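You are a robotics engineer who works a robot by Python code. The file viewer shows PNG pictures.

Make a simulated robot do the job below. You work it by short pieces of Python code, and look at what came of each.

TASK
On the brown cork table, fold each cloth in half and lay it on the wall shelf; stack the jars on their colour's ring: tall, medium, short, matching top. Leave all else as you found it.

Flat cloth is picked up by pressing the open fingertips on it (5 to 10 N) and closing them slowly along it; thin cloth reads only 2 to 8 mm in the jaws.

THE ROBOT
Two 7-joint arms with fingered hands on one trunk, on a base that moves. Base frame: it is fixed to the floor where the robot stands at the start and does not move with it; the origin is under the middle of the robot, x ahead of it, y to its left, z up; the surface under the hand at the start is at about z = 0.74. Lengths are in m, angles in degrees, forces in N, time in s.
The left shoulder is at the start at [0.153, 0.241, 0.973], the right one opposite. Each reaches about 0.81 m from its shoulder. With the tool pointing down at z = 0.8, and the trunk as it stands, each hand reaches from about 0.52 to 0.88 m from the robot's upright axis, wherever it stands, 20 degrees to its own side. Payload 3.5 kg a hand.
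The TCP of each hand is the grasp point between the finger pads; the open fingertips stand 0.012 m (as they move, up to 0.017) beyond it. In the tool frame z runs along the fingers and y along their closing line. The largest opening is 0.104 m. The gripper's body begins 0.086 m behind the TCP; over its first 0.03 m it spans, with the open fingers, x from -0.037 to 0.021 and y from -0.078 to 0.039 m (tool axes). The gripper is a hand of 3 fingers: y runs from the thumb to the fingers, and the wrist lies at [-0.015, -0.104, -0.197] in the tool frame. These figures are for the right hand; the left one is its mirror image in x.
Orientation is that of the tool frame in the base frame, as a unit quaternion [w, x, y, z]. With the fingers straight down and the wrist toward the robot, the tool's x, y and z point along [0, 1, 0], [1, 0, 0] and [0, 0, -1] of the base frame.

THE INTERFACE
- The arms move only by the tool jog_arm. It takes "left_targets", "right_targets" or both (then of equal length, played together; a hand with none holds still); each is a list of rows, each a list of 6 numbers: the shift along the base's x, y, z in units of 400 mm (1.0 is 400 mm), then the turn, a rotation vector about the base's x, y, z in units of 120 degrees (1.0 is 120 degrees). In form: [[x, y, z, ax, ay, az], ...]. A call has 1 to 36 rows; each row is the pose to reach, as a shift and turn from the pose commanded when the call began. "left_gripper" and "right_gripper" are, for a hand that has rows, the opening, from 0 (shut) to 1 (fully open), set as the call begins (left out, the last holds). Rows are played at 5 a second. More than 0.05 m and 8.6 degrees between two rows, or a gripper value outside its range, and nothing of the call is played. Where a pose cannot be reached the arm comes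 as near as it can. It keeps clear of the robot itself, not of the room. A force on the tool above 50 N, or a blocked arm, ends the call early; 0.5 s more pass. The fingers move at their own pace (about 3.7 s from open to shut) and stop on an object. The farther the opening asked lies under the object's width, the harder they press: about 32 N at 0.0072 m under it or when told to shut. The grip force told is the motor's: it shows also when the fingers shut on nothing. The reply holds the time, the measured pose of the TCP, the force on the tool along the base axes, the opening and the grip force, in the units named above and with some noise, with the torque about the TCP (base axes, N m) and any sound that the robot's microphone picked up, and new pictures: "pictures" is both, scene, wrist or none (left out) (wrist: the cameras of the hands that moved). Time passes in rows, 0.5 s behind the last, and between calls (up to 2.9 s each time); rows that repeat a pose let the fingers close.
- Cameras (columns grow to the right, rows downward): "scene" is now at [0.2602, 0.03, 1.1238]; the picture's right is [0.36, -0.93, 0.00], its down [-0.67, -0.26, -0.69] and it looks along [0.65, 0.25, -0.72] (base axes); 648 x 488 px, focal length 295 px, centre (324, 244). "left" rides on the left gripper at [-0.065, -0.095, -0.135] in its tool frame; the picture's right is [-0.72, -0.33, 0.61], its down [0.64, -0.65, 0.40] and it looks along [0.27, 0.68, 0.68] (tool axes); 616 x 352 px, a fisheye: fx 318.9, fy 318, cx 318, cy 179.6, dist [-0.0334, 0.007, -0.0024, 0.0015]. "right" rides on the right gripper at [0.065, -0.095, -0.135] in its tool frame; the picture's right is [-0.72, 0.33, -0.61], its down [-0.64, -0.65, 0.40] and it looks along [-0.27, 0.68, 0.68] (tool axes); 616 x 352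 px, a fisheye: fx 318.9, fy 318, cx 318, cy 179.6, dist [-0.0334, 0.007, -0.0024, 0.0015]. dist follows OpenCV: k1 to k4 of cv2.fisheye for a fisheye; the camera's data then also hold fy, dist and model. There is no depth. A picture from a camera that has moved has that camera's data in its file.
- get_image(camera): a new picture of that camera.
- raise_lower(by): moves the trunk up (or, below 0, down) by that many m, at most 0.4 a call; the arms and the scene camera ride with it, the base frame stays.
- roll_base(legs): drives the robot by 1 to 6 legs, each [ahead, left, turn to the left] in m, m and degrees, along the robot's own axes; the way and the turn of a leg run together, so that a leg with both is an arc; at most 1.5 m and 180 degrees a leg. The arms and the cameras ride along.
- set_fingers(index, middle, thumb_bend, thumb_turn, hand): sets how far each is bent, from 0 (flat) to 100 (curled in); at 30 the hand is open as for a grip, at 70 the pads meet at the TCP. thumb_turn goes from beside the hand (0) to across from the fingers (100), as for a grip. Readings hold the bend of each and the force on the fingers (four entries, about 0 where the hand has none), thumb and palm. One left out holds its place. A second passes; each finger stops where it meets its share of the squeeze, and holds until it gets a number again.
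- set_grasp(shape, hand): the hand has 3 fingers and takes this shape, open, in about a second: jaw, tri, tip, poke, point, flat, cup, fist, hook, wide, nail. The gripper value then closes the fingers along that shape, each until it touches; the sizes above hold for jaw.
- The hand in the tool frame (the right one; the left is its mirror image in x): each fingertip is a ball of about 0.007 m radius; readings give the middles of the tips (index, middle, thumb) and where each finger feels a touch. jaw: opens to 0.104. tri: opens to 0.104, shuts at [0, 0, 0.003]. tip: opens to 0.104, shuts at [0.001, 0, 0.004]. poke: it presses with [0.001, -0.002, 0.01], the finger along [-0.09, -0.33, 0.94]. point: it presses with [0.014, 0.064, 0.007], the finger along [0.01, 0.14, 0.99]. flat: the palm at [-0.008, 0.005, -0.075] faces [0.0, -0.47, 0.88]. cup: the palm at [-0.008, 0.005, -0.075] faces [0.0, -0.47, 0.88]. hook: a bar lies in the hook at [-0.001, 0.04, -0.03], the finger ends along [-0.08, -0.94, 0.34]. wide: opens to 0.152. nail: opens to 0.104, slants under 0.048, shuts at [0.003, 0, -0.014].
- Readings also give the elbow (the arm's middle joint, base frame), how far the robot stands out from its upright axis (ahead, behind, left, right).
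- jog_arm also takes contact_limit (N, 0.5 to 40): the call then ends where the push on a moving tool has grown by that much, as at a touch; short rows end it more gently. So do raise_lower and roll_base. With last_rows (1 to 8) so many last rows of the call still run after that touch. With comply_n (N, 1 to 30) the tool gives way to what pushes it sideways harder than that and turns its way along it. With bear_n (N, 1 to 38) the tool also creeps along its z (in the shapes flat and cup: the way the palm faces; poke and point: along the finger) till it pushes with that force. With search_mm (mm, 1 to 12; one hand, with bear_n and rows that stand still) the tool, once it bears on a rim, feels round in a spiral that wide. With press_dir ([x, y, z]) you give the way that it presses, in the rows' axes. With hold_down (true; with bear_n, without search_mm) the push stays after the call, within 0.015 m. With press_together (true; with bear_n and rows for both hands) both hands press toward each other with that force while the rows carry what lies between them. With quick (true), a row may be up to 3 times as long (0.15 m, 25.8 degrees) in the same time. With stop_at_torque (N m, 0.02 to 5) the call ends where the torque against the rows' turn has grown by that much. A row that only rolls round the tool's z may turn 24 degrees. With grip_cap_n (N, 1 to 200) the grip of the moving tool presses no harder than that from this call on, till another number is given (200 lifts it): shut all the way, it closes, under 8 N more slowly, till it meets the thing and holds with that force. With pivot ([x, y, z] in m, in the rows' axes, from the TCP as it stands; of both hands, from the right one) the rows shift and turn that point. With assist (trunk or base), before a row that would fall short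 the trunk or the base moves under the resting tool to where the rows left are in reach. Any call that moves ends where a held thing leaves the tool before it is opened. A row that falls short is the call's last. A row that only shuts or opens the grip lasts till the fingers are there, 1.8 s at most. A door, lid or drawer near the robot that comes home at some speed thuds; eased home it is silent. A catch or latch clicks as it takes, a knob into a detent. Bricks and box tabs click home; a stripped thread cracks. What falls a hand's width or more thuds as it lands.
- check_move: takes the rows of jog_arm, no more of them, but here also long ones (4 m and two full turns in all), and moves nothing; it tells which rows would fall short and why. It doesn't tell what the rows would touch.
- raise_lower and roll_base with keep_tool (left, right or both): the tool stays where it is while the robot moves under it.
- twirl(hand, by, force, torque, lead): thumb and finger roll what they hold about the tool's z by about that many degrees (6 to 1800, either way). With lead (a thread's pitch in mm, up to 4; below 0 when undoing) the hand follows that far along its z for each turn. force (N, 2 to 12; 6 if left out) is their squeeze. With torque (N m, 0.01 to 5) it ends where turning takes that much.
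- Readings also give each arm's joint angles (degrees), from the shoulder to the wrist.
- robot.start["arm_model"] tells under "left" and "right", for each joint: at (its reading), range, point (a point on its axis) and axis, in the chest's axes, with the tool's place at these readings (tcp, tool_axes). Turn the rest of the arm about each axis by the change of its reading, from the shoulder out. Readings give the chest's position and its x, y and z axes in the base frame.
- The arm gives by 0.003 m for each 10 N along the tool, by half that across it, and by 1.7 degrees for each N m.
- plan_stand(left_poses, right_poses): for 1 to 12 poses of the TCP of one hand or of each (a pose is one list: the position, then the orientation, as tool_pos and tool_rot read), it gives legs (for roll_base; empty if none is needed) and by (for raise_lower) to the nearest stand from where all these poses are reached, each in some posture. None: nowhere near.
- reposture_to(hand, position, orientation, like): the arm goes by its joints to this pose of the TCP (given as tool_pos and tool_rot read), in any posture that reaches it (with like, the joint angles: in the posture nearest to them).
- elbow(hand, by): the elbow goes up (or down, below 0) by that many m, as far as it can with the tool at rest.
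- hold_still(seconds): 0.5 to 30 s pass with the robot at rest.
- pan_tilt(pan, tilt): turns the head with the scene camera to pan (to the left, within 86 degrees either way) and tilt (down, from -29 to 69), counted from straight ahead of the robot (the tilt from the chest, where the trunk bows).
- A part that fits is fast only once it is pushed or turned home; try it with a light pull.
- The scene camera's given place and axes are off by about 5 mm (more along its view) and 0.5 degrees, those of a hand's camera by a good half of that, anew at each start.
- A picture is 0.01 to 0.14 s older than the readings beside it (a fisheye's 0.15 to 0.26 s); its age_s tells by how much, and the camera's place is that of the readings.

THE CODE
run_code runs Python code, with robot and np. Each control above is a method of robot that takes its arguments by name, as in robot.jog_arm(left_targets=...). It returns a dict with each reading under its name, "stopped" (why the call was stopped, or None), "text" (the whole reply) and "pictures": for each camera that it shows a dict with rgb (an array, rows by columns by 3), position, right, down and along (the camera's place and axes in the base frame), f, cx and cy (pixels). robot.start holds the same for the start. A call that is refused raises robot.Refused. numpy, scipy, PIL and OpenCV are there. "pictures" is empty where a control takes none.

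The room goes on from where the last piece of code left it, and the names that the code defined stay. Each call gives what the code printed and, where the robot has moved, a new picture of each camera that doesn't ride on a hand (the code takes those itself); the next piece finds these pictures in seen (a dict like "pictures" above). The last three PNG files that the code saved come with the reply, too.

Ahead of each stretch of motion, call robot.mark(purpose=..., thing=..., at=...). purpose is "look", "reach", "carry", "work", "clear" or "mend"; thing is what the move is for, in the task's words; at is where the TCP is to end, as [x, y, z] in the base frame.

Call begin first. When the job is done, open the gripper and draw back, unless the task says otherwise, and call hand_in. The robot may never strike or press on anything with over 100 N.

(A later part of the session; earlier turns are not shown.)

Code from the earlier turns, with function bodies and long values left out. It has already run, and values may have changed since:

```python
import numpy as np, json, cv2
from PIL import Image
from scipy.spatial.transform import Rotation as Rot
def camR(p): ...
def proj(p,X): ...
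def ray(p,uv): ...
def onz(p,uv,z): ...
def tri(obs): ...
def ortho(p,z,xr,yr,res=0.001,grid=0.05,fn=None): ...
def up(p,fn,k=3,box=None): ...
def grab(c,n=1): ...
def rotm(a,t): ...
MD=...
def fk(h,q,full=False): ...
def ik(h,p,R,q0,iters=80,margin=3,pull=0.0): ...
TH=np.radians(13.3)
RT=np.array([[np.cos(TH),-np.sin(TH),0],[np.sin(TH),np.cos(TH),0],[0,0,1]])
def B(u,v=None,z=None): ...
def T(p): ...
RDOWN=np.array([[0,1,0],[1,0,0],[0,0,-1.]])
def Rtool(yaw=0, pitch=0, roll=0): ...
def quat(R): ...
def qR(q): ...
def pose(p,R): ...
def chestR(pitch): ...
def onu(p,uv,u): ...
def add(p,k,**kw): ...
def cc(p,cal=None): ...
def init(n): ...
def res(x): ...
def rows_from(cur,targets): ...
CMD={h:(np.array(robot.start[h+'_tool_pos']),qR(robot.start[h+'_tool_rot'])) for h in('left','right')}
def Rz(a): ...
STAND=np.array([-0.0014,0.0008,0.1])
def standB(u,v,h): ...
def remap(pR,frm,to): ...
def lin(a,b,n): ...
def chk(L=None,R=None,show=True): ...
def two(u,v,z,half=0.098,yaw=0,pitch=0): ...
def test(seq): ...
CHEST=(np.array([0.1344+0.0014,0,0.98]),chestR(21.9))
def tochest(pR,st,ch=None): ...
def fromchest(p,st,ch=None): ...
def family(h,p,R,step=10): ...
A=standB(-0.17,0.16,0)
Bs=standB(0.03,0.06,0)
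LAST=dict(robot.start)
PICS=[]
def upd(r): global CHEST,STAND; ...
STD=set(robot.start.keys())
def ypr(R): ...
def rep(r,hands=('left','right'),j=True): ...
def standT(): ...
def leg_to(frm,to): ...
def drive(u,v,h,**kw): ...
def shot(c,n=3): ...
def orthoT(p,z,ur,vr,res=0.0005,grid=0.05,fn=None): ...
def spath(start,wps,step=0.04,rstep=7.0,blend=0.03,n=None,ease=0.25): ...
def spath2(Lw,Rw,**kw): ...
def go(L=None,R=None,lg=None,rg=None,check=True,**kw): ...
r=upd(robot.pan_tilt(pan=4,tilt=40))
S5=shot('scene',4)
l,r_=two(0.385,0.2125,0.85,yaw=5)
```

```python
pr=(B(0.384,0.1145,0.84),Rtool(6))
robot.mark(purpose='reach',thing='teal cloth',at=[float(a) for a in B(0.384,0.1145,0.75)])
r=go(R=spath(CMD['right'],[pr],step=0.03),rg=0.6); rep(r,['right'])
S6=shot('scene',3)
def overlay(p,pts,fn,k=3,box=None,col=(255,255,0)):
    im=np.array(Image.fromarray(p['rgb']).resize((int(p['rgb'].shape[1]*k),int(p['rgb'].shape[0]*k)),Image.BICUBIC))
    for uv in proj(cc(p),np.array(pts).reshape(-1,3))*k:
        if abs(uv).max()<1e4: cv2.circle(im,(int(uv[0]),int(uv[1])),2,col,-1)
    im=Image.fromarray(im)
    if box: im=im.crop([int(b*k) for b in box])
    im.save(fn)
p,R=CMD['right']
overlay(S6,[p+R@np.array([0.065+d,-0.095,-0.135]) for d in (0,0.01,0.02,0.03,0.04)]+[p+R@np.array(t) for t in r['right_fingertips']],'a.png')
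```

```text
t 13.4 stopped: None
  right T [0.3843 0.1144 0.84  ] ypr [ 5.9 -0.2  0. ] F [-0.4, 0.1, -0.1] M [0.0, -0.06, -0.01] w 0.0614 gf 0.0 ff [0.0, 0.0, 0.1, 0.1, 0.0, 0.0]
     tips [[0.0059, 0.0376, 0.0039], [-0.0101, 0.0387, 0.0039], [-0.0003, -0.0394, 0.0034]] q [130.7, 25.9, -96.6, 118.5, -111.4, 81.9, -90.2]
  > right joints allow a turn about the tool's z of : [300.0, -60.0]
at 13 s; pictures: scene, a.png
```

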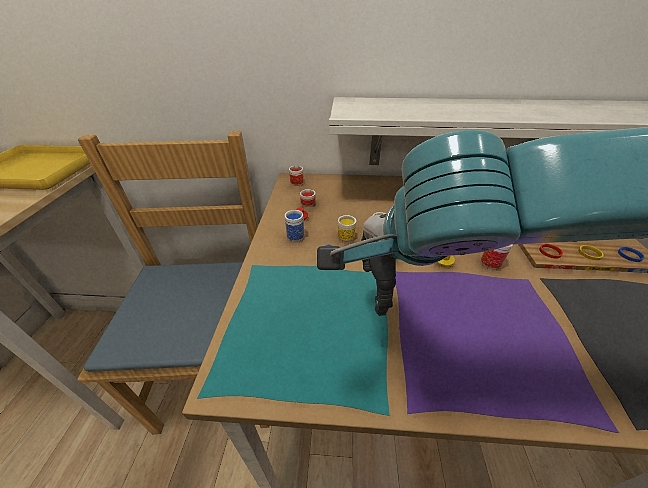

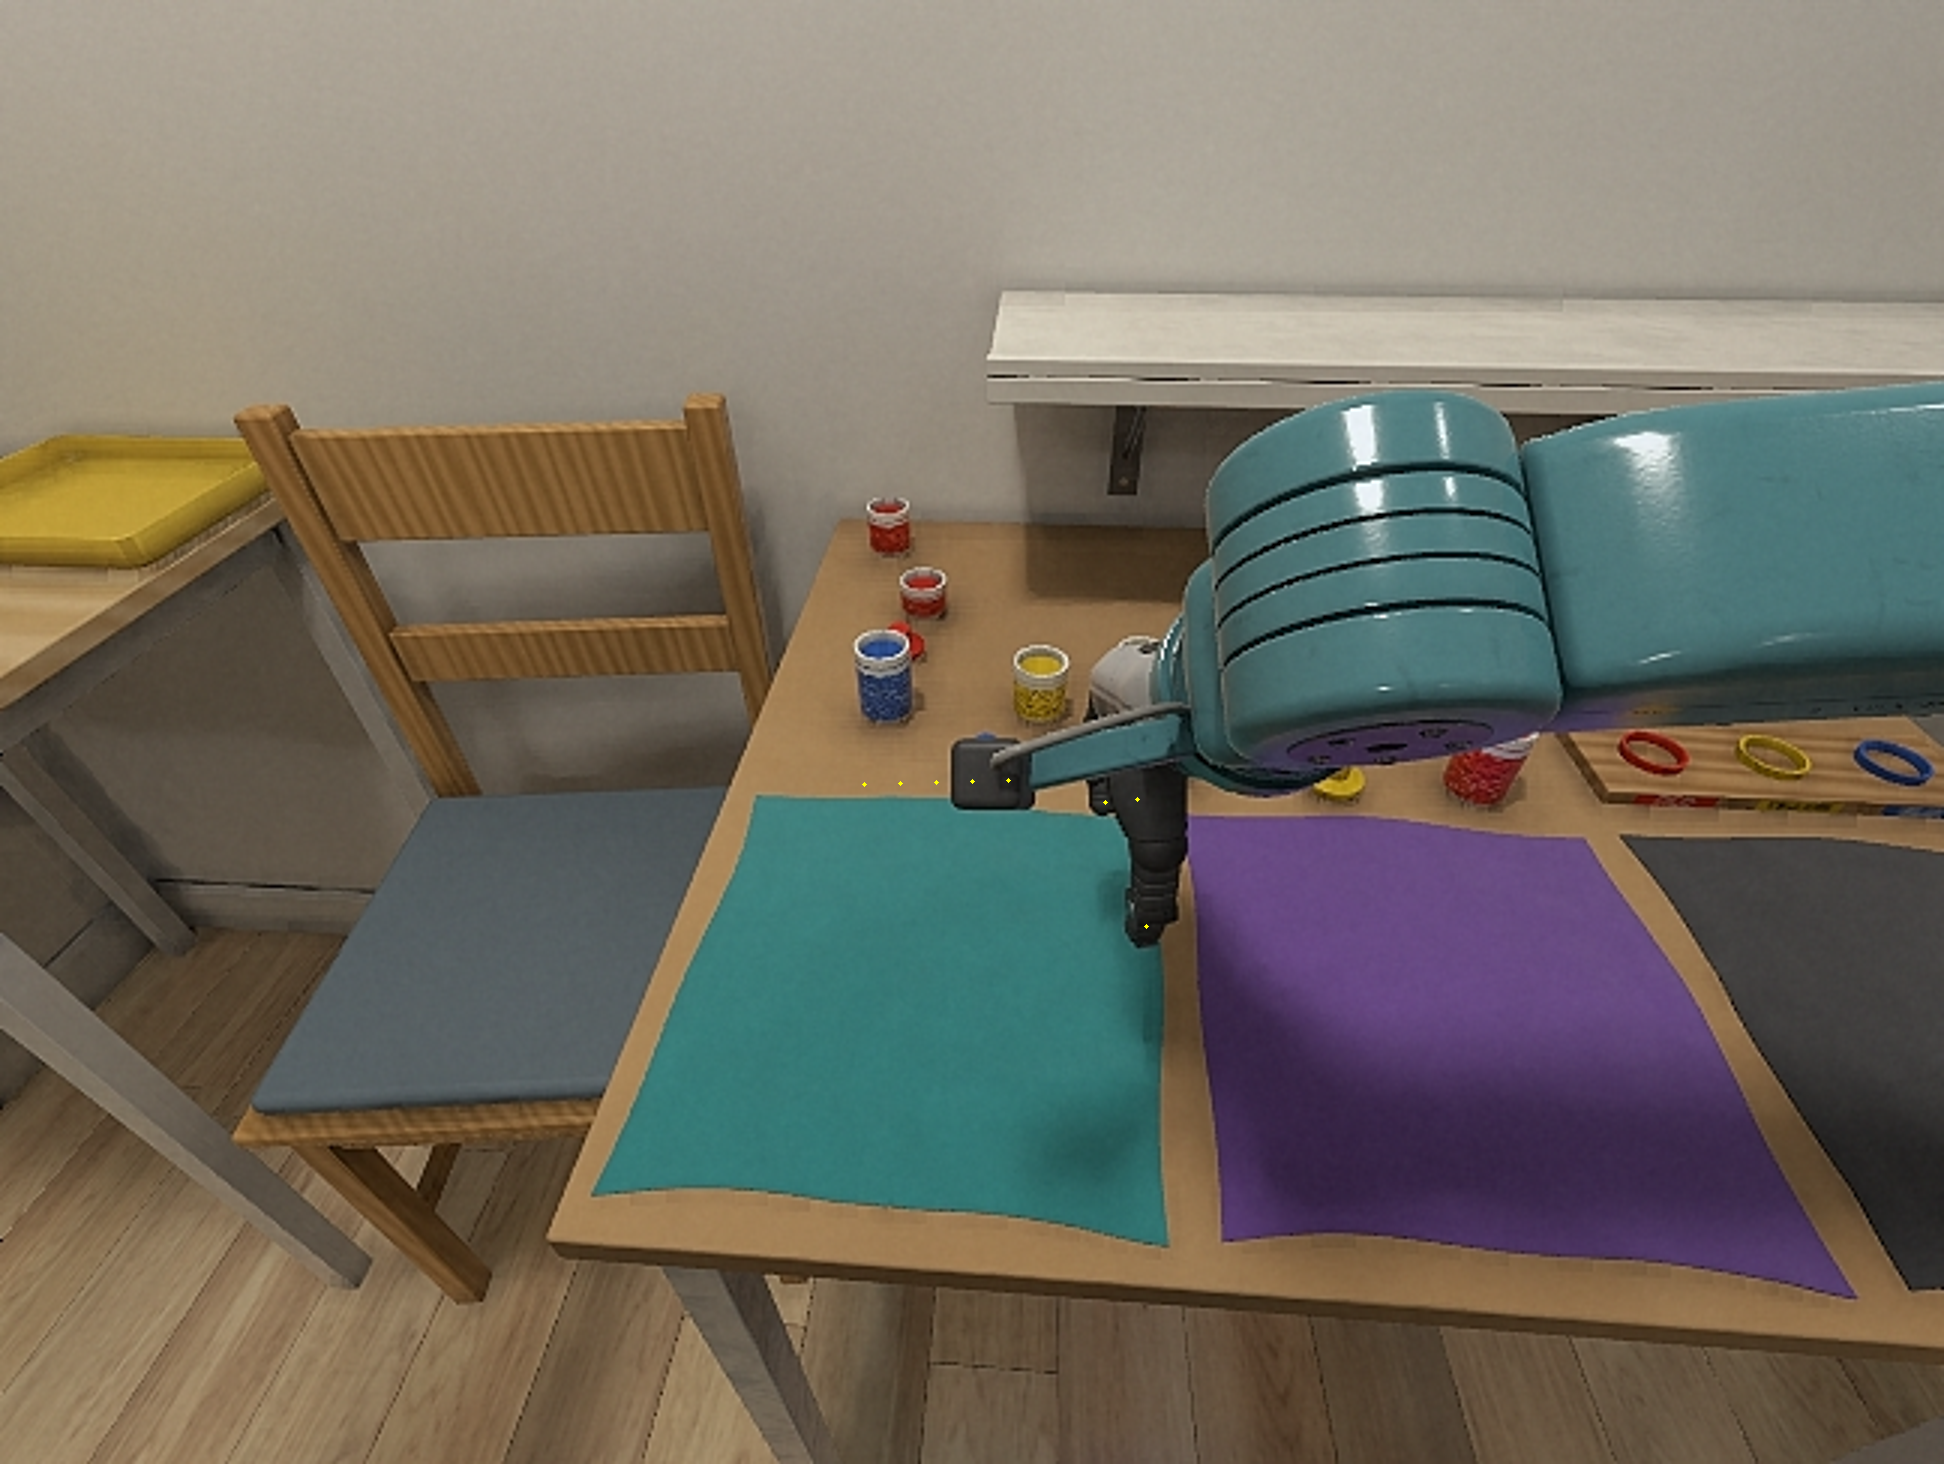

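```python
pl=(B(0.386,0.3105,0.86),Rtool(-6))
fam=[s_ for s_ in family('left',*tochest(pl,STAND),step=5) if s_[1][1]<90 and s_[1][5]<0]
q0=np.array(LAST['left_joint angles'])
for sw in (85,100):
    q1=[s_[1] for s_ in fam if s_[0]==sw][0]; print(sw,np.round(q1))
    for t in np.linspace(0,1,9):
        p,R,P,A=fk('left',q0+(q1-q0)*t,True); print('  ',np.round(T(fromchest(p,STAND)),3),np.round(ypr(Rz(STAND[2])@CHEST[1]@R)),np.round(T(fromchest(P[3],STAND)),2))
```

```text
85 [111.  46. -70. 126.  65. -94.  69.]
   [0.276 0.547 0.99 ] [ 0.  0. -0.] [-0.    0.7   1.01]
   [0.293 0.542 0.961] [ 3. -1. -5.] [0.01 0.7  0.98]
   [0.313 0.525 0.935] [ 4. -3. -9.] [0.04 0.7  0.96]
   [0.333 0.497 0.914] [  5.  -4. -12.] [0.07 0.69 0.94]
   [0.351 0.462 0.897] [  4.  -5. -13.] [0.1  0.68 0.93]
   [0.365 0.422 0.884] [  2.  -5. -12.] [0.13 0.66 0.93]
   [0.376 0.381 0.875] [-1. -4. -9.] [0.16 0.64 0.94]
   [0.382 0.342 0.867] [-4. -3. -5.] [0.19 0.62 0.95]
   [0.386 0.31  0.86 ] [-6. -0.  0.] [0.22 0.6  0.98]
100 [130.  48. -92. 126.  71. -81.  75.]
   [0.276 0.547 0.99 ] [ 0.  0. -0.] [-0.    0.7   1.01]
   [0.296 0.537 0.963] [ 3. -1. -7.] [0.01 0.7  0.99]
   [0.318 0.513 0.939] [  4.  -2. -12.] [0.04 0.7  0.96]
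   [0.339 0.477 0.92 ] [  3.  -3. -15.] [0.07 0.69 0.95]
   [0.357 0.435 0.906] [  1.  -4. -16.] [0.1  0.68 0.95]
   [0.369 0.392 0.895] [ -1.  -4. -15.] [0.13 0.66 0.96]
   [0.376 0.353 0.884] [ -3.  -3. -12.] [0.16 0.65 0.98]
   [0.381 0.324 0.872] [-5. -2. -7.] [0.19 0.62 1.  ]
   [0.386 0.31  0.86 ] [-6. -0.  0.] [0.2  0.6  1.04]
at 13 s; pictures: none, as the robot has not moved
```

```python
q1=[s_[1] for s_ in fam if s_[0]==95][0]
robot.mark(purpose='reach',thing='teal cloth',at=[float(a) for a in B(0.386,0.3105,0.752)])
r=upd(robot.reposture_to(hand='left',position=[float(a) for a in pl[0]],orientation=[float(a) for a in quat(pl[1])],like=[float(a) for a in q1])); rep(r,['left'])
gl=(B(0.386,0.3105,0.757),Rtool(-3)); gr=(B(0.384,0.1145,0.757),Rtool(3))
Lp,Rp=spath2([gl],[gr],step=0.025)
r=go(Lp,Rp,lg=0.6); rep(r)
r=go([CMD['left']]*4,[CMD['right']]*4,bear_n=7); rep(r)
a=shot('left');b=shot('right'); Image.fromarray(np.vstack([a['rgb'],b['rgb']])).resize((1232,1408),Image.BICUBIC).save('h.png')
```

```text
t 16.7 stopped: None
  left T [0.3859 0.3109 0.8603] ypr [-5.8  0.2 -0. ] F [-0.1, 0.1, 0.1] M [0.0, 0.01, -0.02] w 0.1035 gf 0.1 ff [0.0, 0.0, 0.0, 0.1, 0.0, 0.0]
     tips [[-0.0058, 0.0585, 0.0027], [0.011, 0.059, 0.0036], [0.0008, -0.0591, 0.0019]] q [120.9, 47.8, -82.2, 126.5, 68.1, -87.1, 72.7]
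t 18.4 stopped: None
  left T [0.3856 0.3106 0.756 ] ypr [-3.5  0.   0.2] F [-0.2, 0.1, 0.2] M [-0.01, 0.0, 0.0] w 0.0626 gf 0.1 ff [0.0, 0.1, 0.0, 0.0, 0.1, 0.0]
     tips [[-0.0066, 0.0381, 0.0049], [0.0109, 0.0382, 0.0042], [-0.0001, -0.0397, 0.0028]] q [109.2, 47.9, -91.0, 129.2, 50.2, -81.8, 80.8]
  right T [0.3838 0.1144 0.7569] ypr [3.3 0.1 0.1] F [0.0, 0.1, -0.2] M [0.0, -0.02, 0.01] w 0.0614 gf 0.1 ff [0.1, 0.0, 0.0, 0.0, 0.1, 0.0]
     tips [[0.0059, 0.0376, 0.0039], [-0.0101, 0.0387, 0.0039], [-0.0003, -0.0394, 0.0034]] q [122.5, 23.8, -104.5, 119.9, -124.3, 80.0, -80.8]
  > left joints allow a turn about the tool's z of : [230.0, -100.0]
  > right joints allow a turn about the tool's z of : [300.0, -60.0]
t 19.4 stopped: None
  left T [0.3861 0.3105 0.7522] ypr [-3.5  0.3 -0. ] F [-0.4, 0.4, 7.5] M [0.02, 0.04, 0.01] w 0.0627 gf 0.1 ff [0.0, 0.1, 0.0, 0.0, 0.0, 0.0]
     tips [[-0.0066, 0.0381, 0.0049], [0.0109, 0.0382, 0.0042], [-0.0001, -0.0397, 0.0028]] q [108.4, 47.9, -91.2, 129.0, 49.0, -81.4, 81.0]
  right T [0.3842 0.1146 0.7517] ypr [ 3.3  0.3 -0. ] F [0.0, -0.5, 7.6] M [-0.04, 0.05, 0.0] w 0.0619 gf 0.0 ff [0.0, 0.0, 0.1, 0.0, 0.1, 0.0]
     tips [[0.0059, 0.0376, 0.0039], [-0.0112, 0.0385, 0.0027], [-0.0003, -0.0394, 0.0034]] q [121.8, 23.6, -105.0, 119.7, -125.5, 79.7, -80.4]
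  > left_mean force : [-0.03, 0.15, 3.06]
  > right_mean force : [-0.04, -0.33, 2.83]
  > left joints allow a turn about the tool's z of : [230.0, -100.0]
  > right joints allow a turn about the tool's z of : [300.0, -60.0]
at 19 s; pictures: scene, h.png
```

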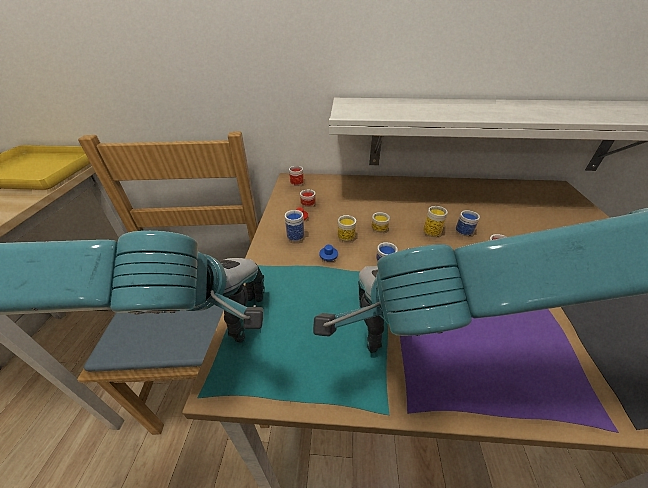

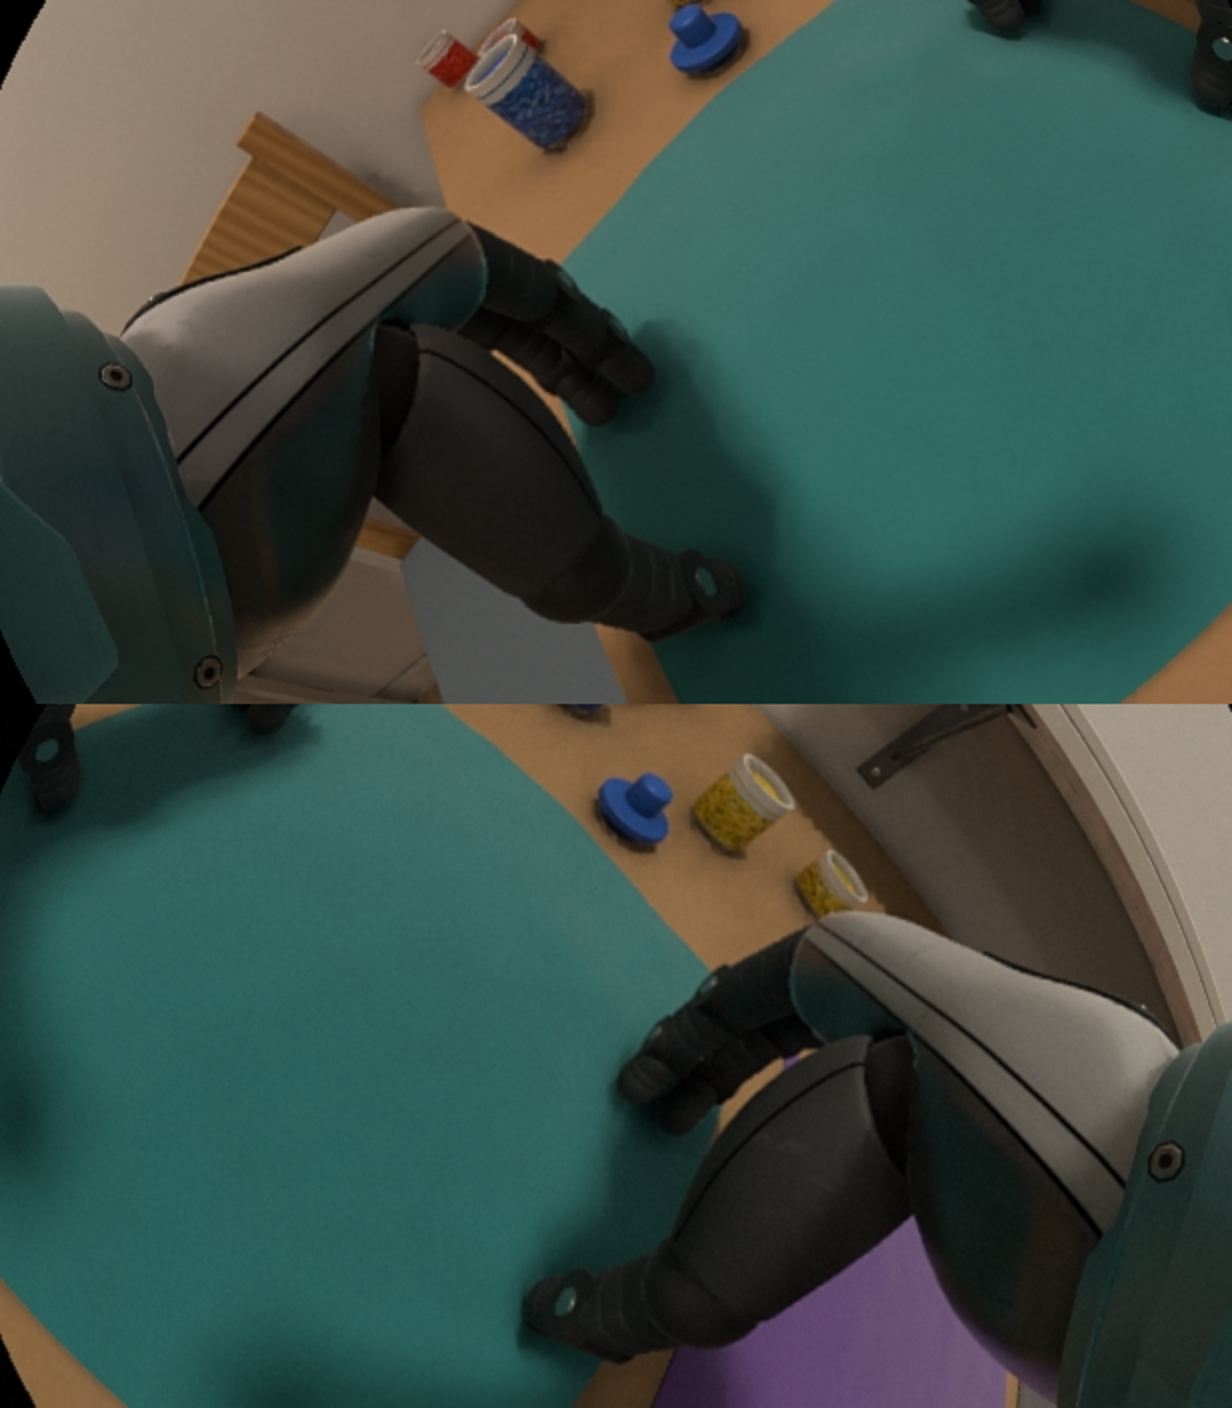

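```python
def hands(fn='h.png'):
    a=shot('left');b=shot('right'); Image.fromarray(np.vstack([a['rgb'],b['rgb']])).resize((1232,1408),Image.BICUBIC).save(fn); return a,b
robot.mark(purpose='work',thing='teal cloth',at=[float(a) for a in B(0.385,0.2125,0.752)])
r=go([CMD['left']]*13,[CMD['right']]*13,lg=0,rg=0,bear_n=7); rep(r)
hands(); s_=shot('scene'); orthoT(s_,0.7407,(0.2,0.6),(0.0,0.42),fn='o.png');
```

```text
t 25.0 stopped: None
  left T [0.3852 0.309  0.7513] ypr [-3.2  0.3 -0.2] F [0.2, -1.3, 7.8] M [-0.02, -0.03, -0.04] w 0.0105 gf 32.3 ff [0.1, 0.0, 0.0, 0.0, 0.0, 0.0]
     tips [[-0.0022, 0.014, 0.003], [0.0112, 0.0094, 0.0014], [0.0001, 0.0052, -0.0041]] q [108.1, 47.7, -91.0, 129.2, 48.7, -81.8, 81.7]
  right T [0.3849 0.1143 0.7538] ypr [3.2 0.3 0.1] F [3.3, 0.2, 7.0] M [0.13, -0.02, -0.01] w 0.0 gf 32.4 ff [0.0, 0.1, 0.0, 0.1, 0.1, 0.0]
     tips [[0.0058, -0.0016, 0.0031], [-0.0092, -0.0009, -0.0007], [0.0002, -0.0085, 0.0023]] q [121.9, 23.8, -104.7, 119.8, -125.3, 79.8, -80.4]
  > left_mean force : [0.45, -0.75, 6.6]
  > right_mean force : [2.94, 0.05, 7.34]
  > left joints allow a turn about the tool's z of : [230.0, -100.0]
  > right joints allow a turn about the tool's z of : [300.0, -60.0]
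at 25 s; pictures: scene, h.png, o.png
```

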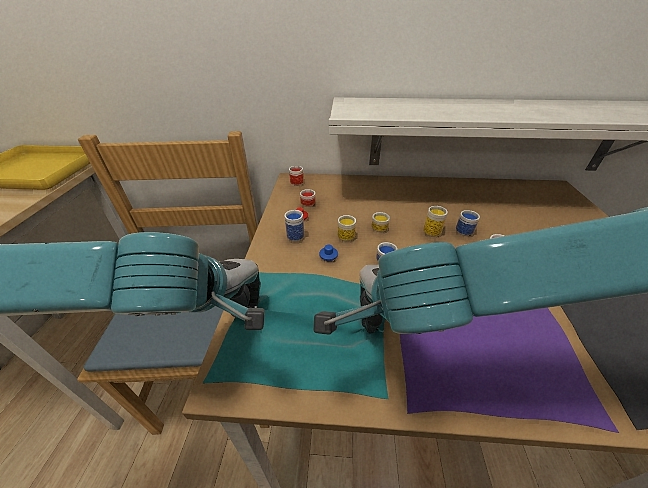

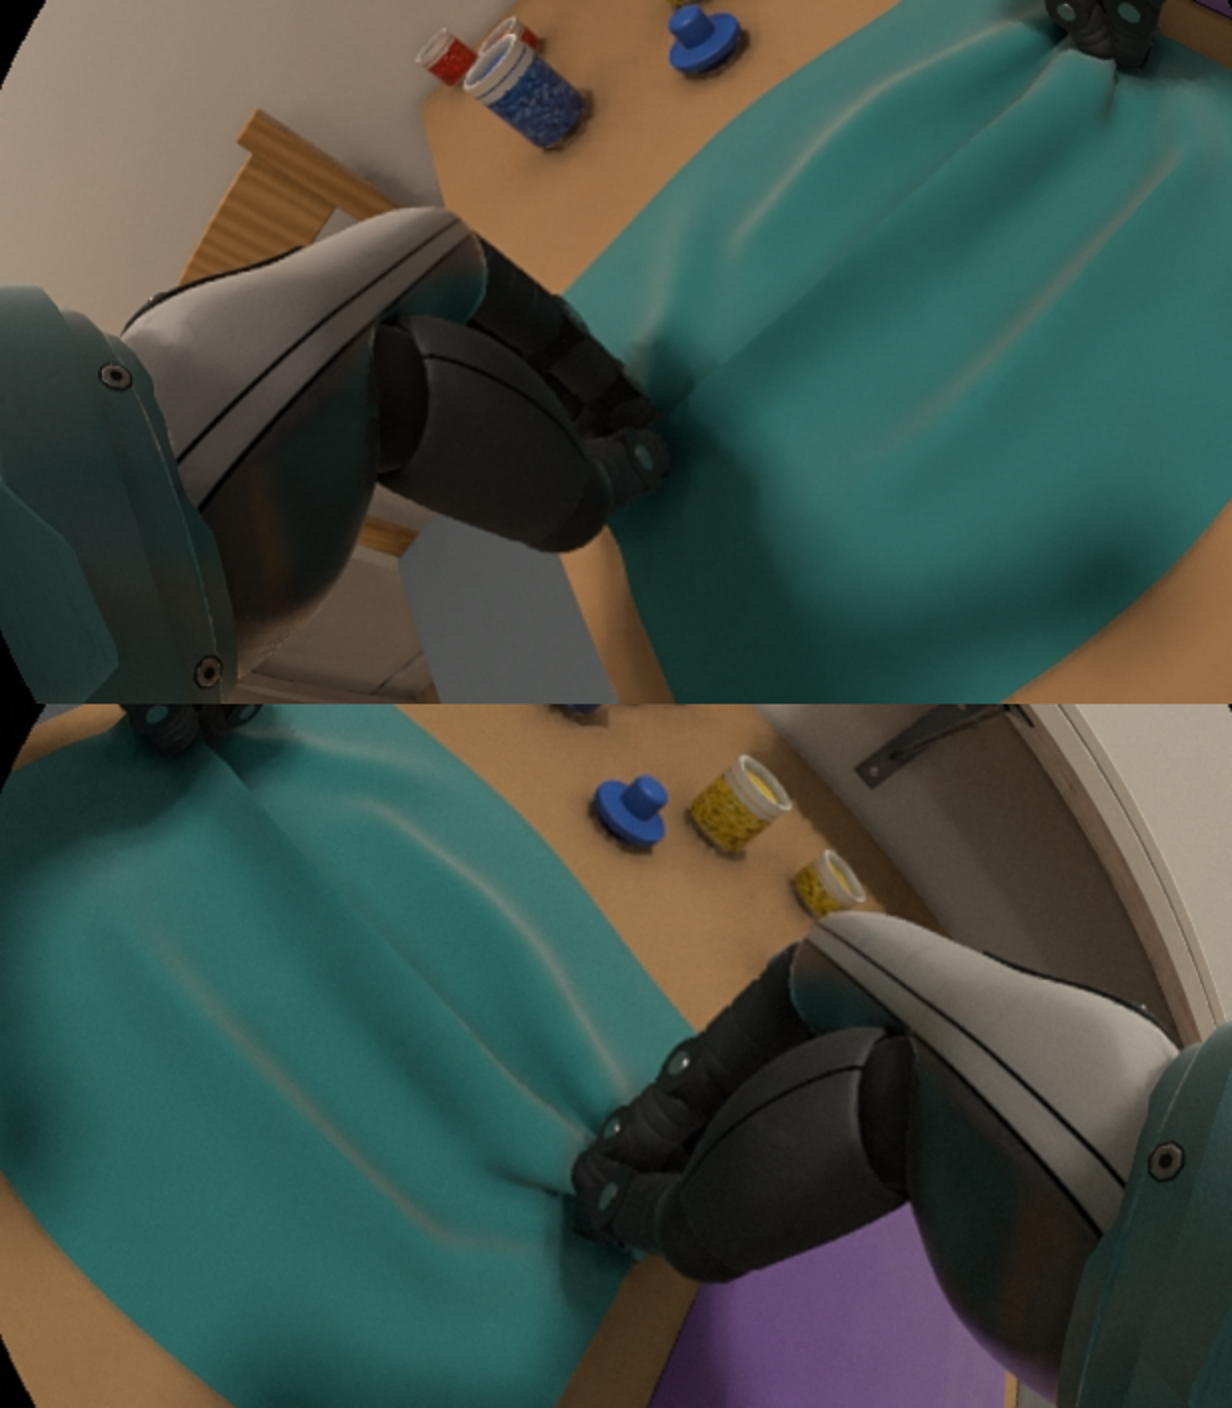

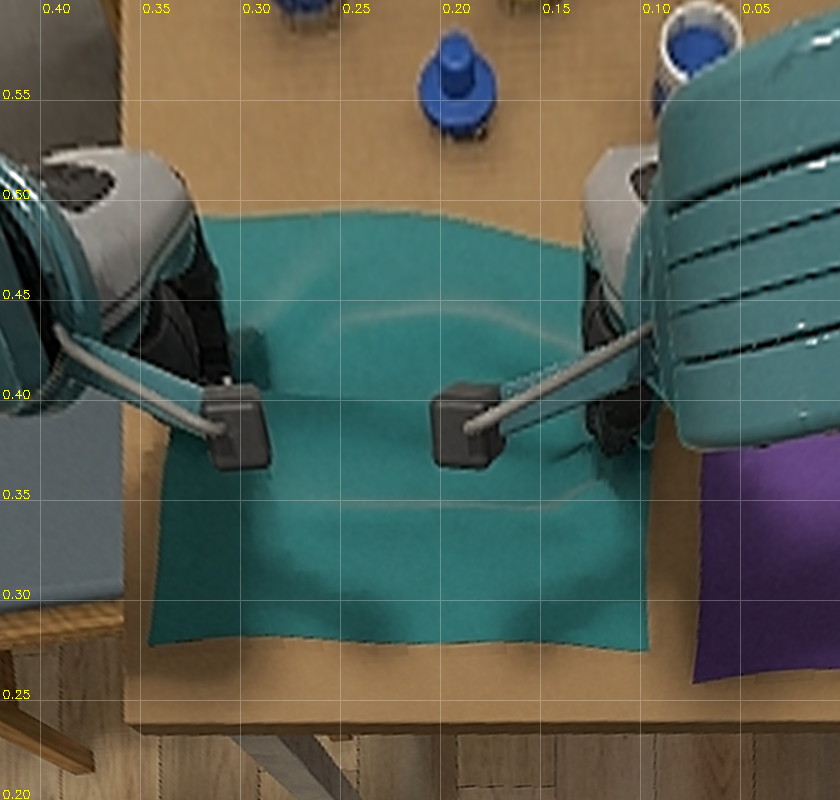

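```python
robot.mark(purpose='work',thing='teal cloth',at=[float(a) for a in B(0.385,0.2125,0.90)])
gl=(B(0.381,0.312,0.90),Rtool(-3)); gr=(B(0.389,0.113,0.90),Rtool(3))
Lp,Rp=spath2([gl],[gr],step=0.018)
r=go(Lp,Rp); rep(r)
hands(); s_=shot('scene'); up(s_,'a.png',5,(150,150,500,450))
```

```text
t 26.2 stopped: stopped in row 5 (right hand): the held thing left the tool; the commanded pose is now the measured one
  left T [0.3841 0.3116 0.7946] ypr [-3.1 -0.2 -0.1] F [0.3, -0.2, -0.2] M [0.01, 0.0, -0.02] w 0.0071 gf 32.2 ff [0.0, 0.0, 0.0, 0.0, 0.0, 0.0]
     tips [[-0.0115, 0.0088, 0.002], [0.0105, 0.0121, 0.003], [-0.0004, 0.0078, -0.0042]] q [112.6, 48.0, -86.4, 129.4, 56.9, -85.4, 78.9]
  right T [0.3844 0.1137 0.7957] ypr [ 3.3  0.2 -0. ] F [-0.2, -0.3, -0.7] M [0.08, -0.07, 0.01] w 0.0 gf 31.9 ff [0.1, 0.0, 0.0, 0.1, 0.0, 0.1]
     tips [[0.0058, -0.003, 0.0016], [-0.01, 0.0032, 0.0022], [-0.002, -0.0011, -0.0005]] q [126.3, 24.7, -100.6, 119.8, -118.3, 81.7, -83.9]
  > left joints allow a turn about the tool's z of : [230.0, -130.0]
  > right joints allow a turn about the tool's z of : [300.0, -60.0]
  > stopped in row 5 (right hand) : the held thing left the tool; the commanded pose is now the measured one
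at 30 s; pictures: scene, h.png, a.png
```

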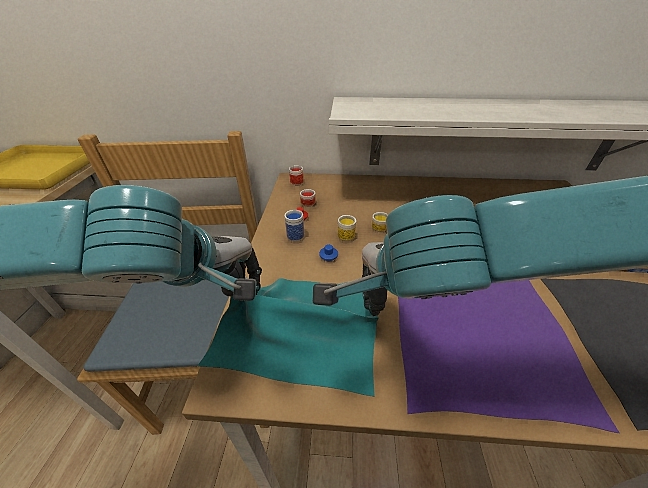

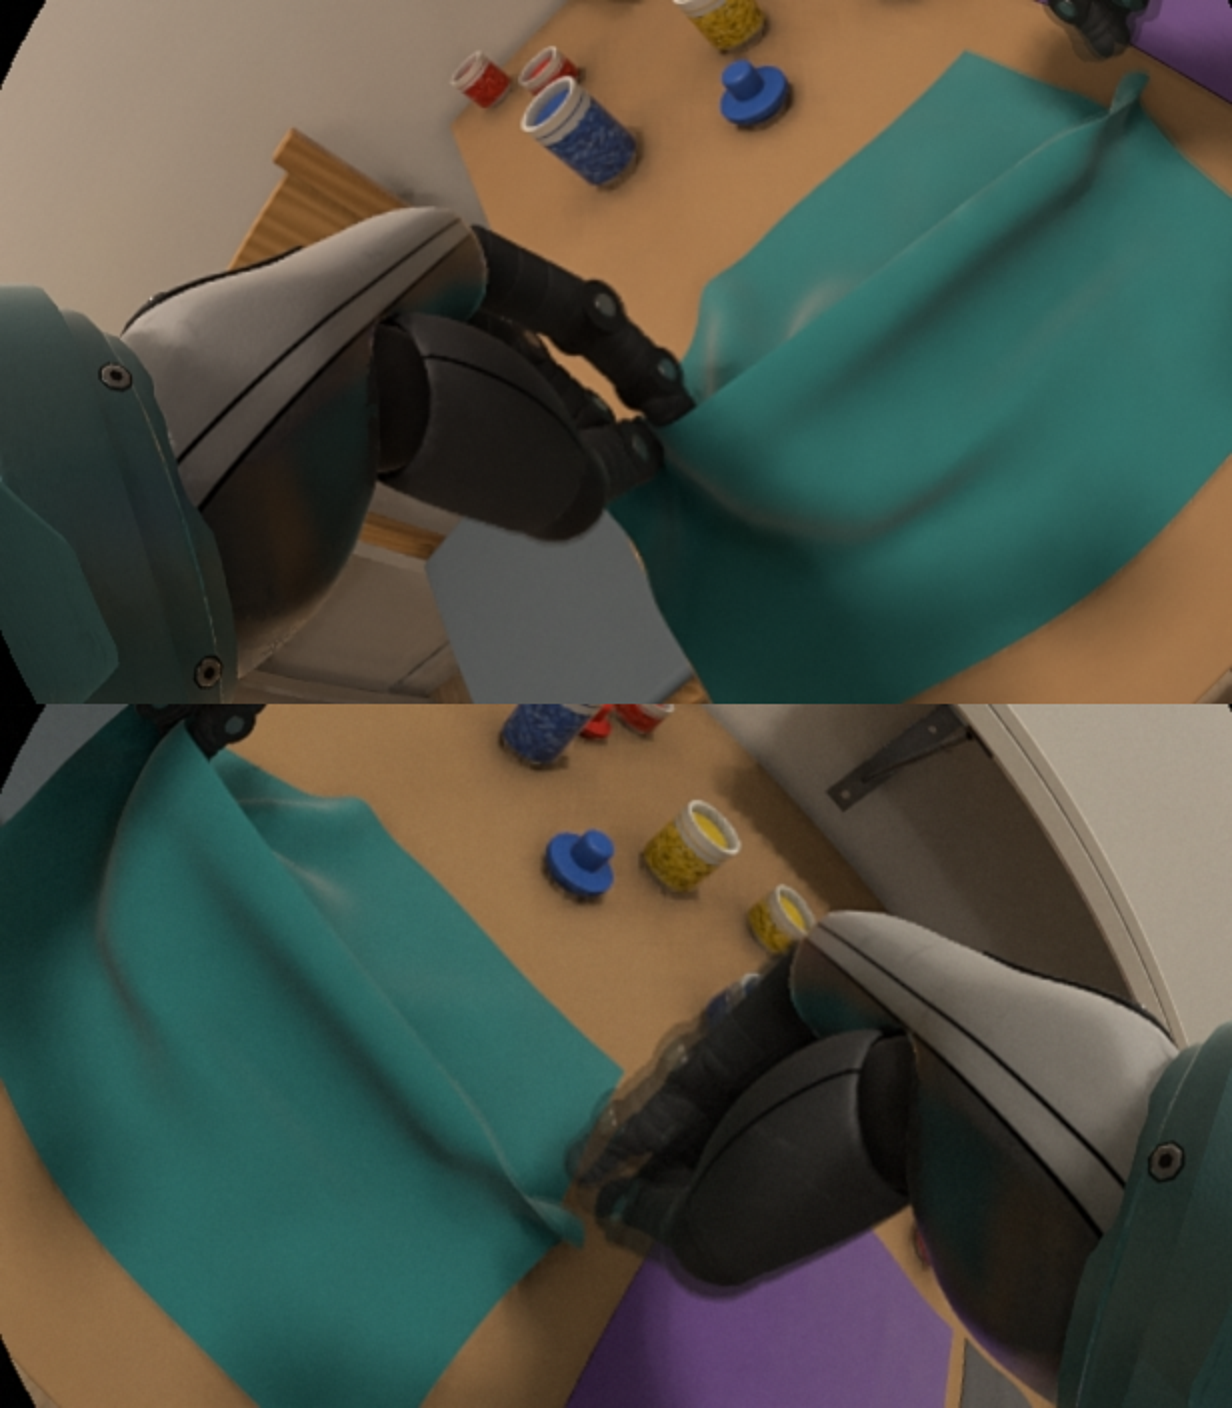

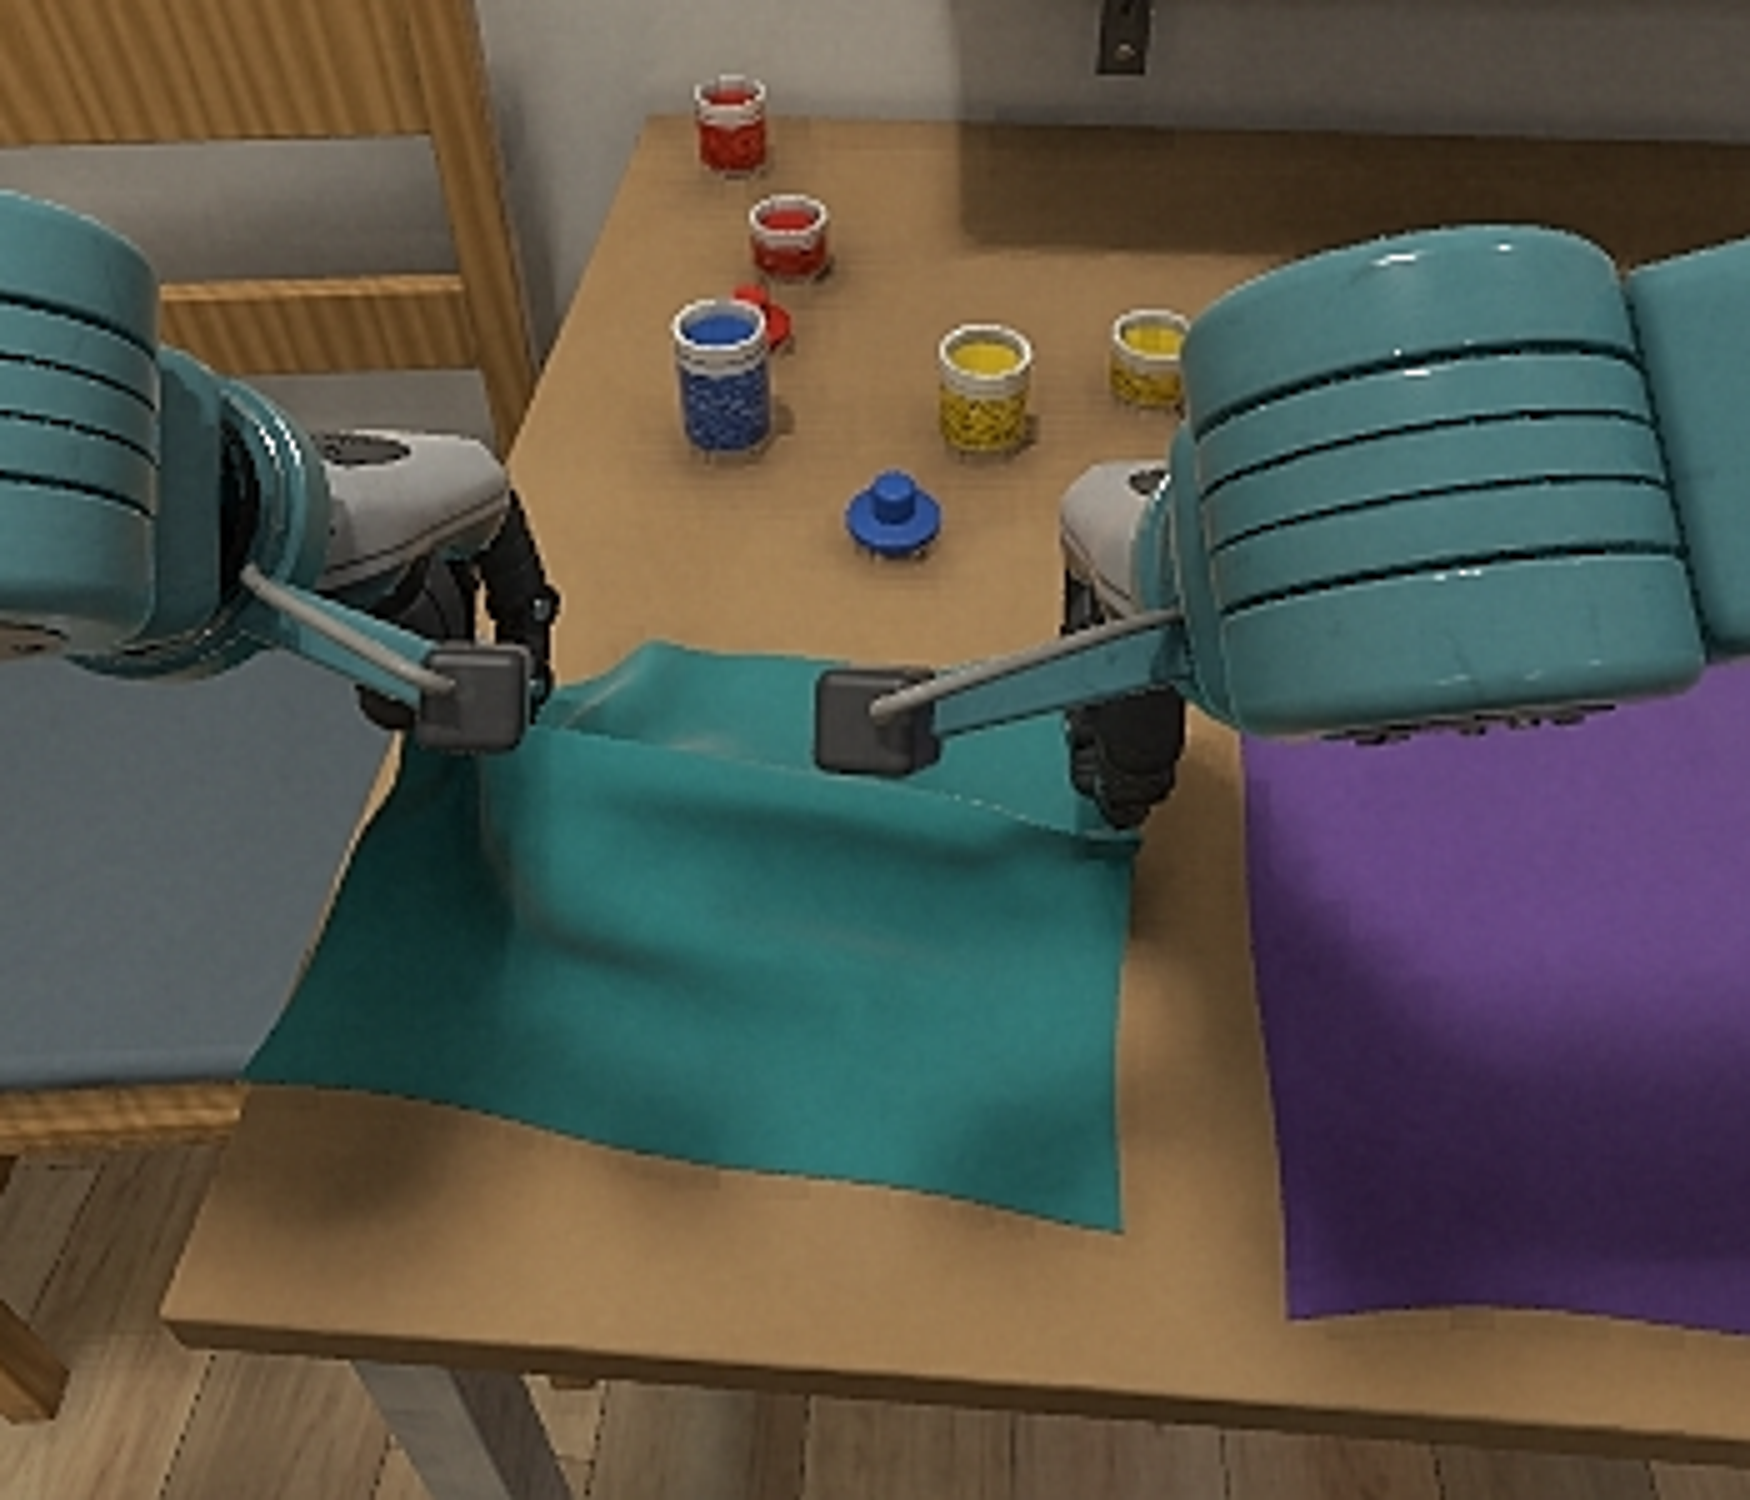

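```python
a=shot('left',2);b=shot('right',2);s_=shot('scene',3)
up(a,'l.png',3);up(b,'r.png',3)
print({k:v for k,v in b.items() if k in('position','age_s')})
```

```text
{'position': array([0.2387, 0.2336, 0.9308]), 'age_s': 0.158}
at 30 s; pictures: l.png, r.png
```

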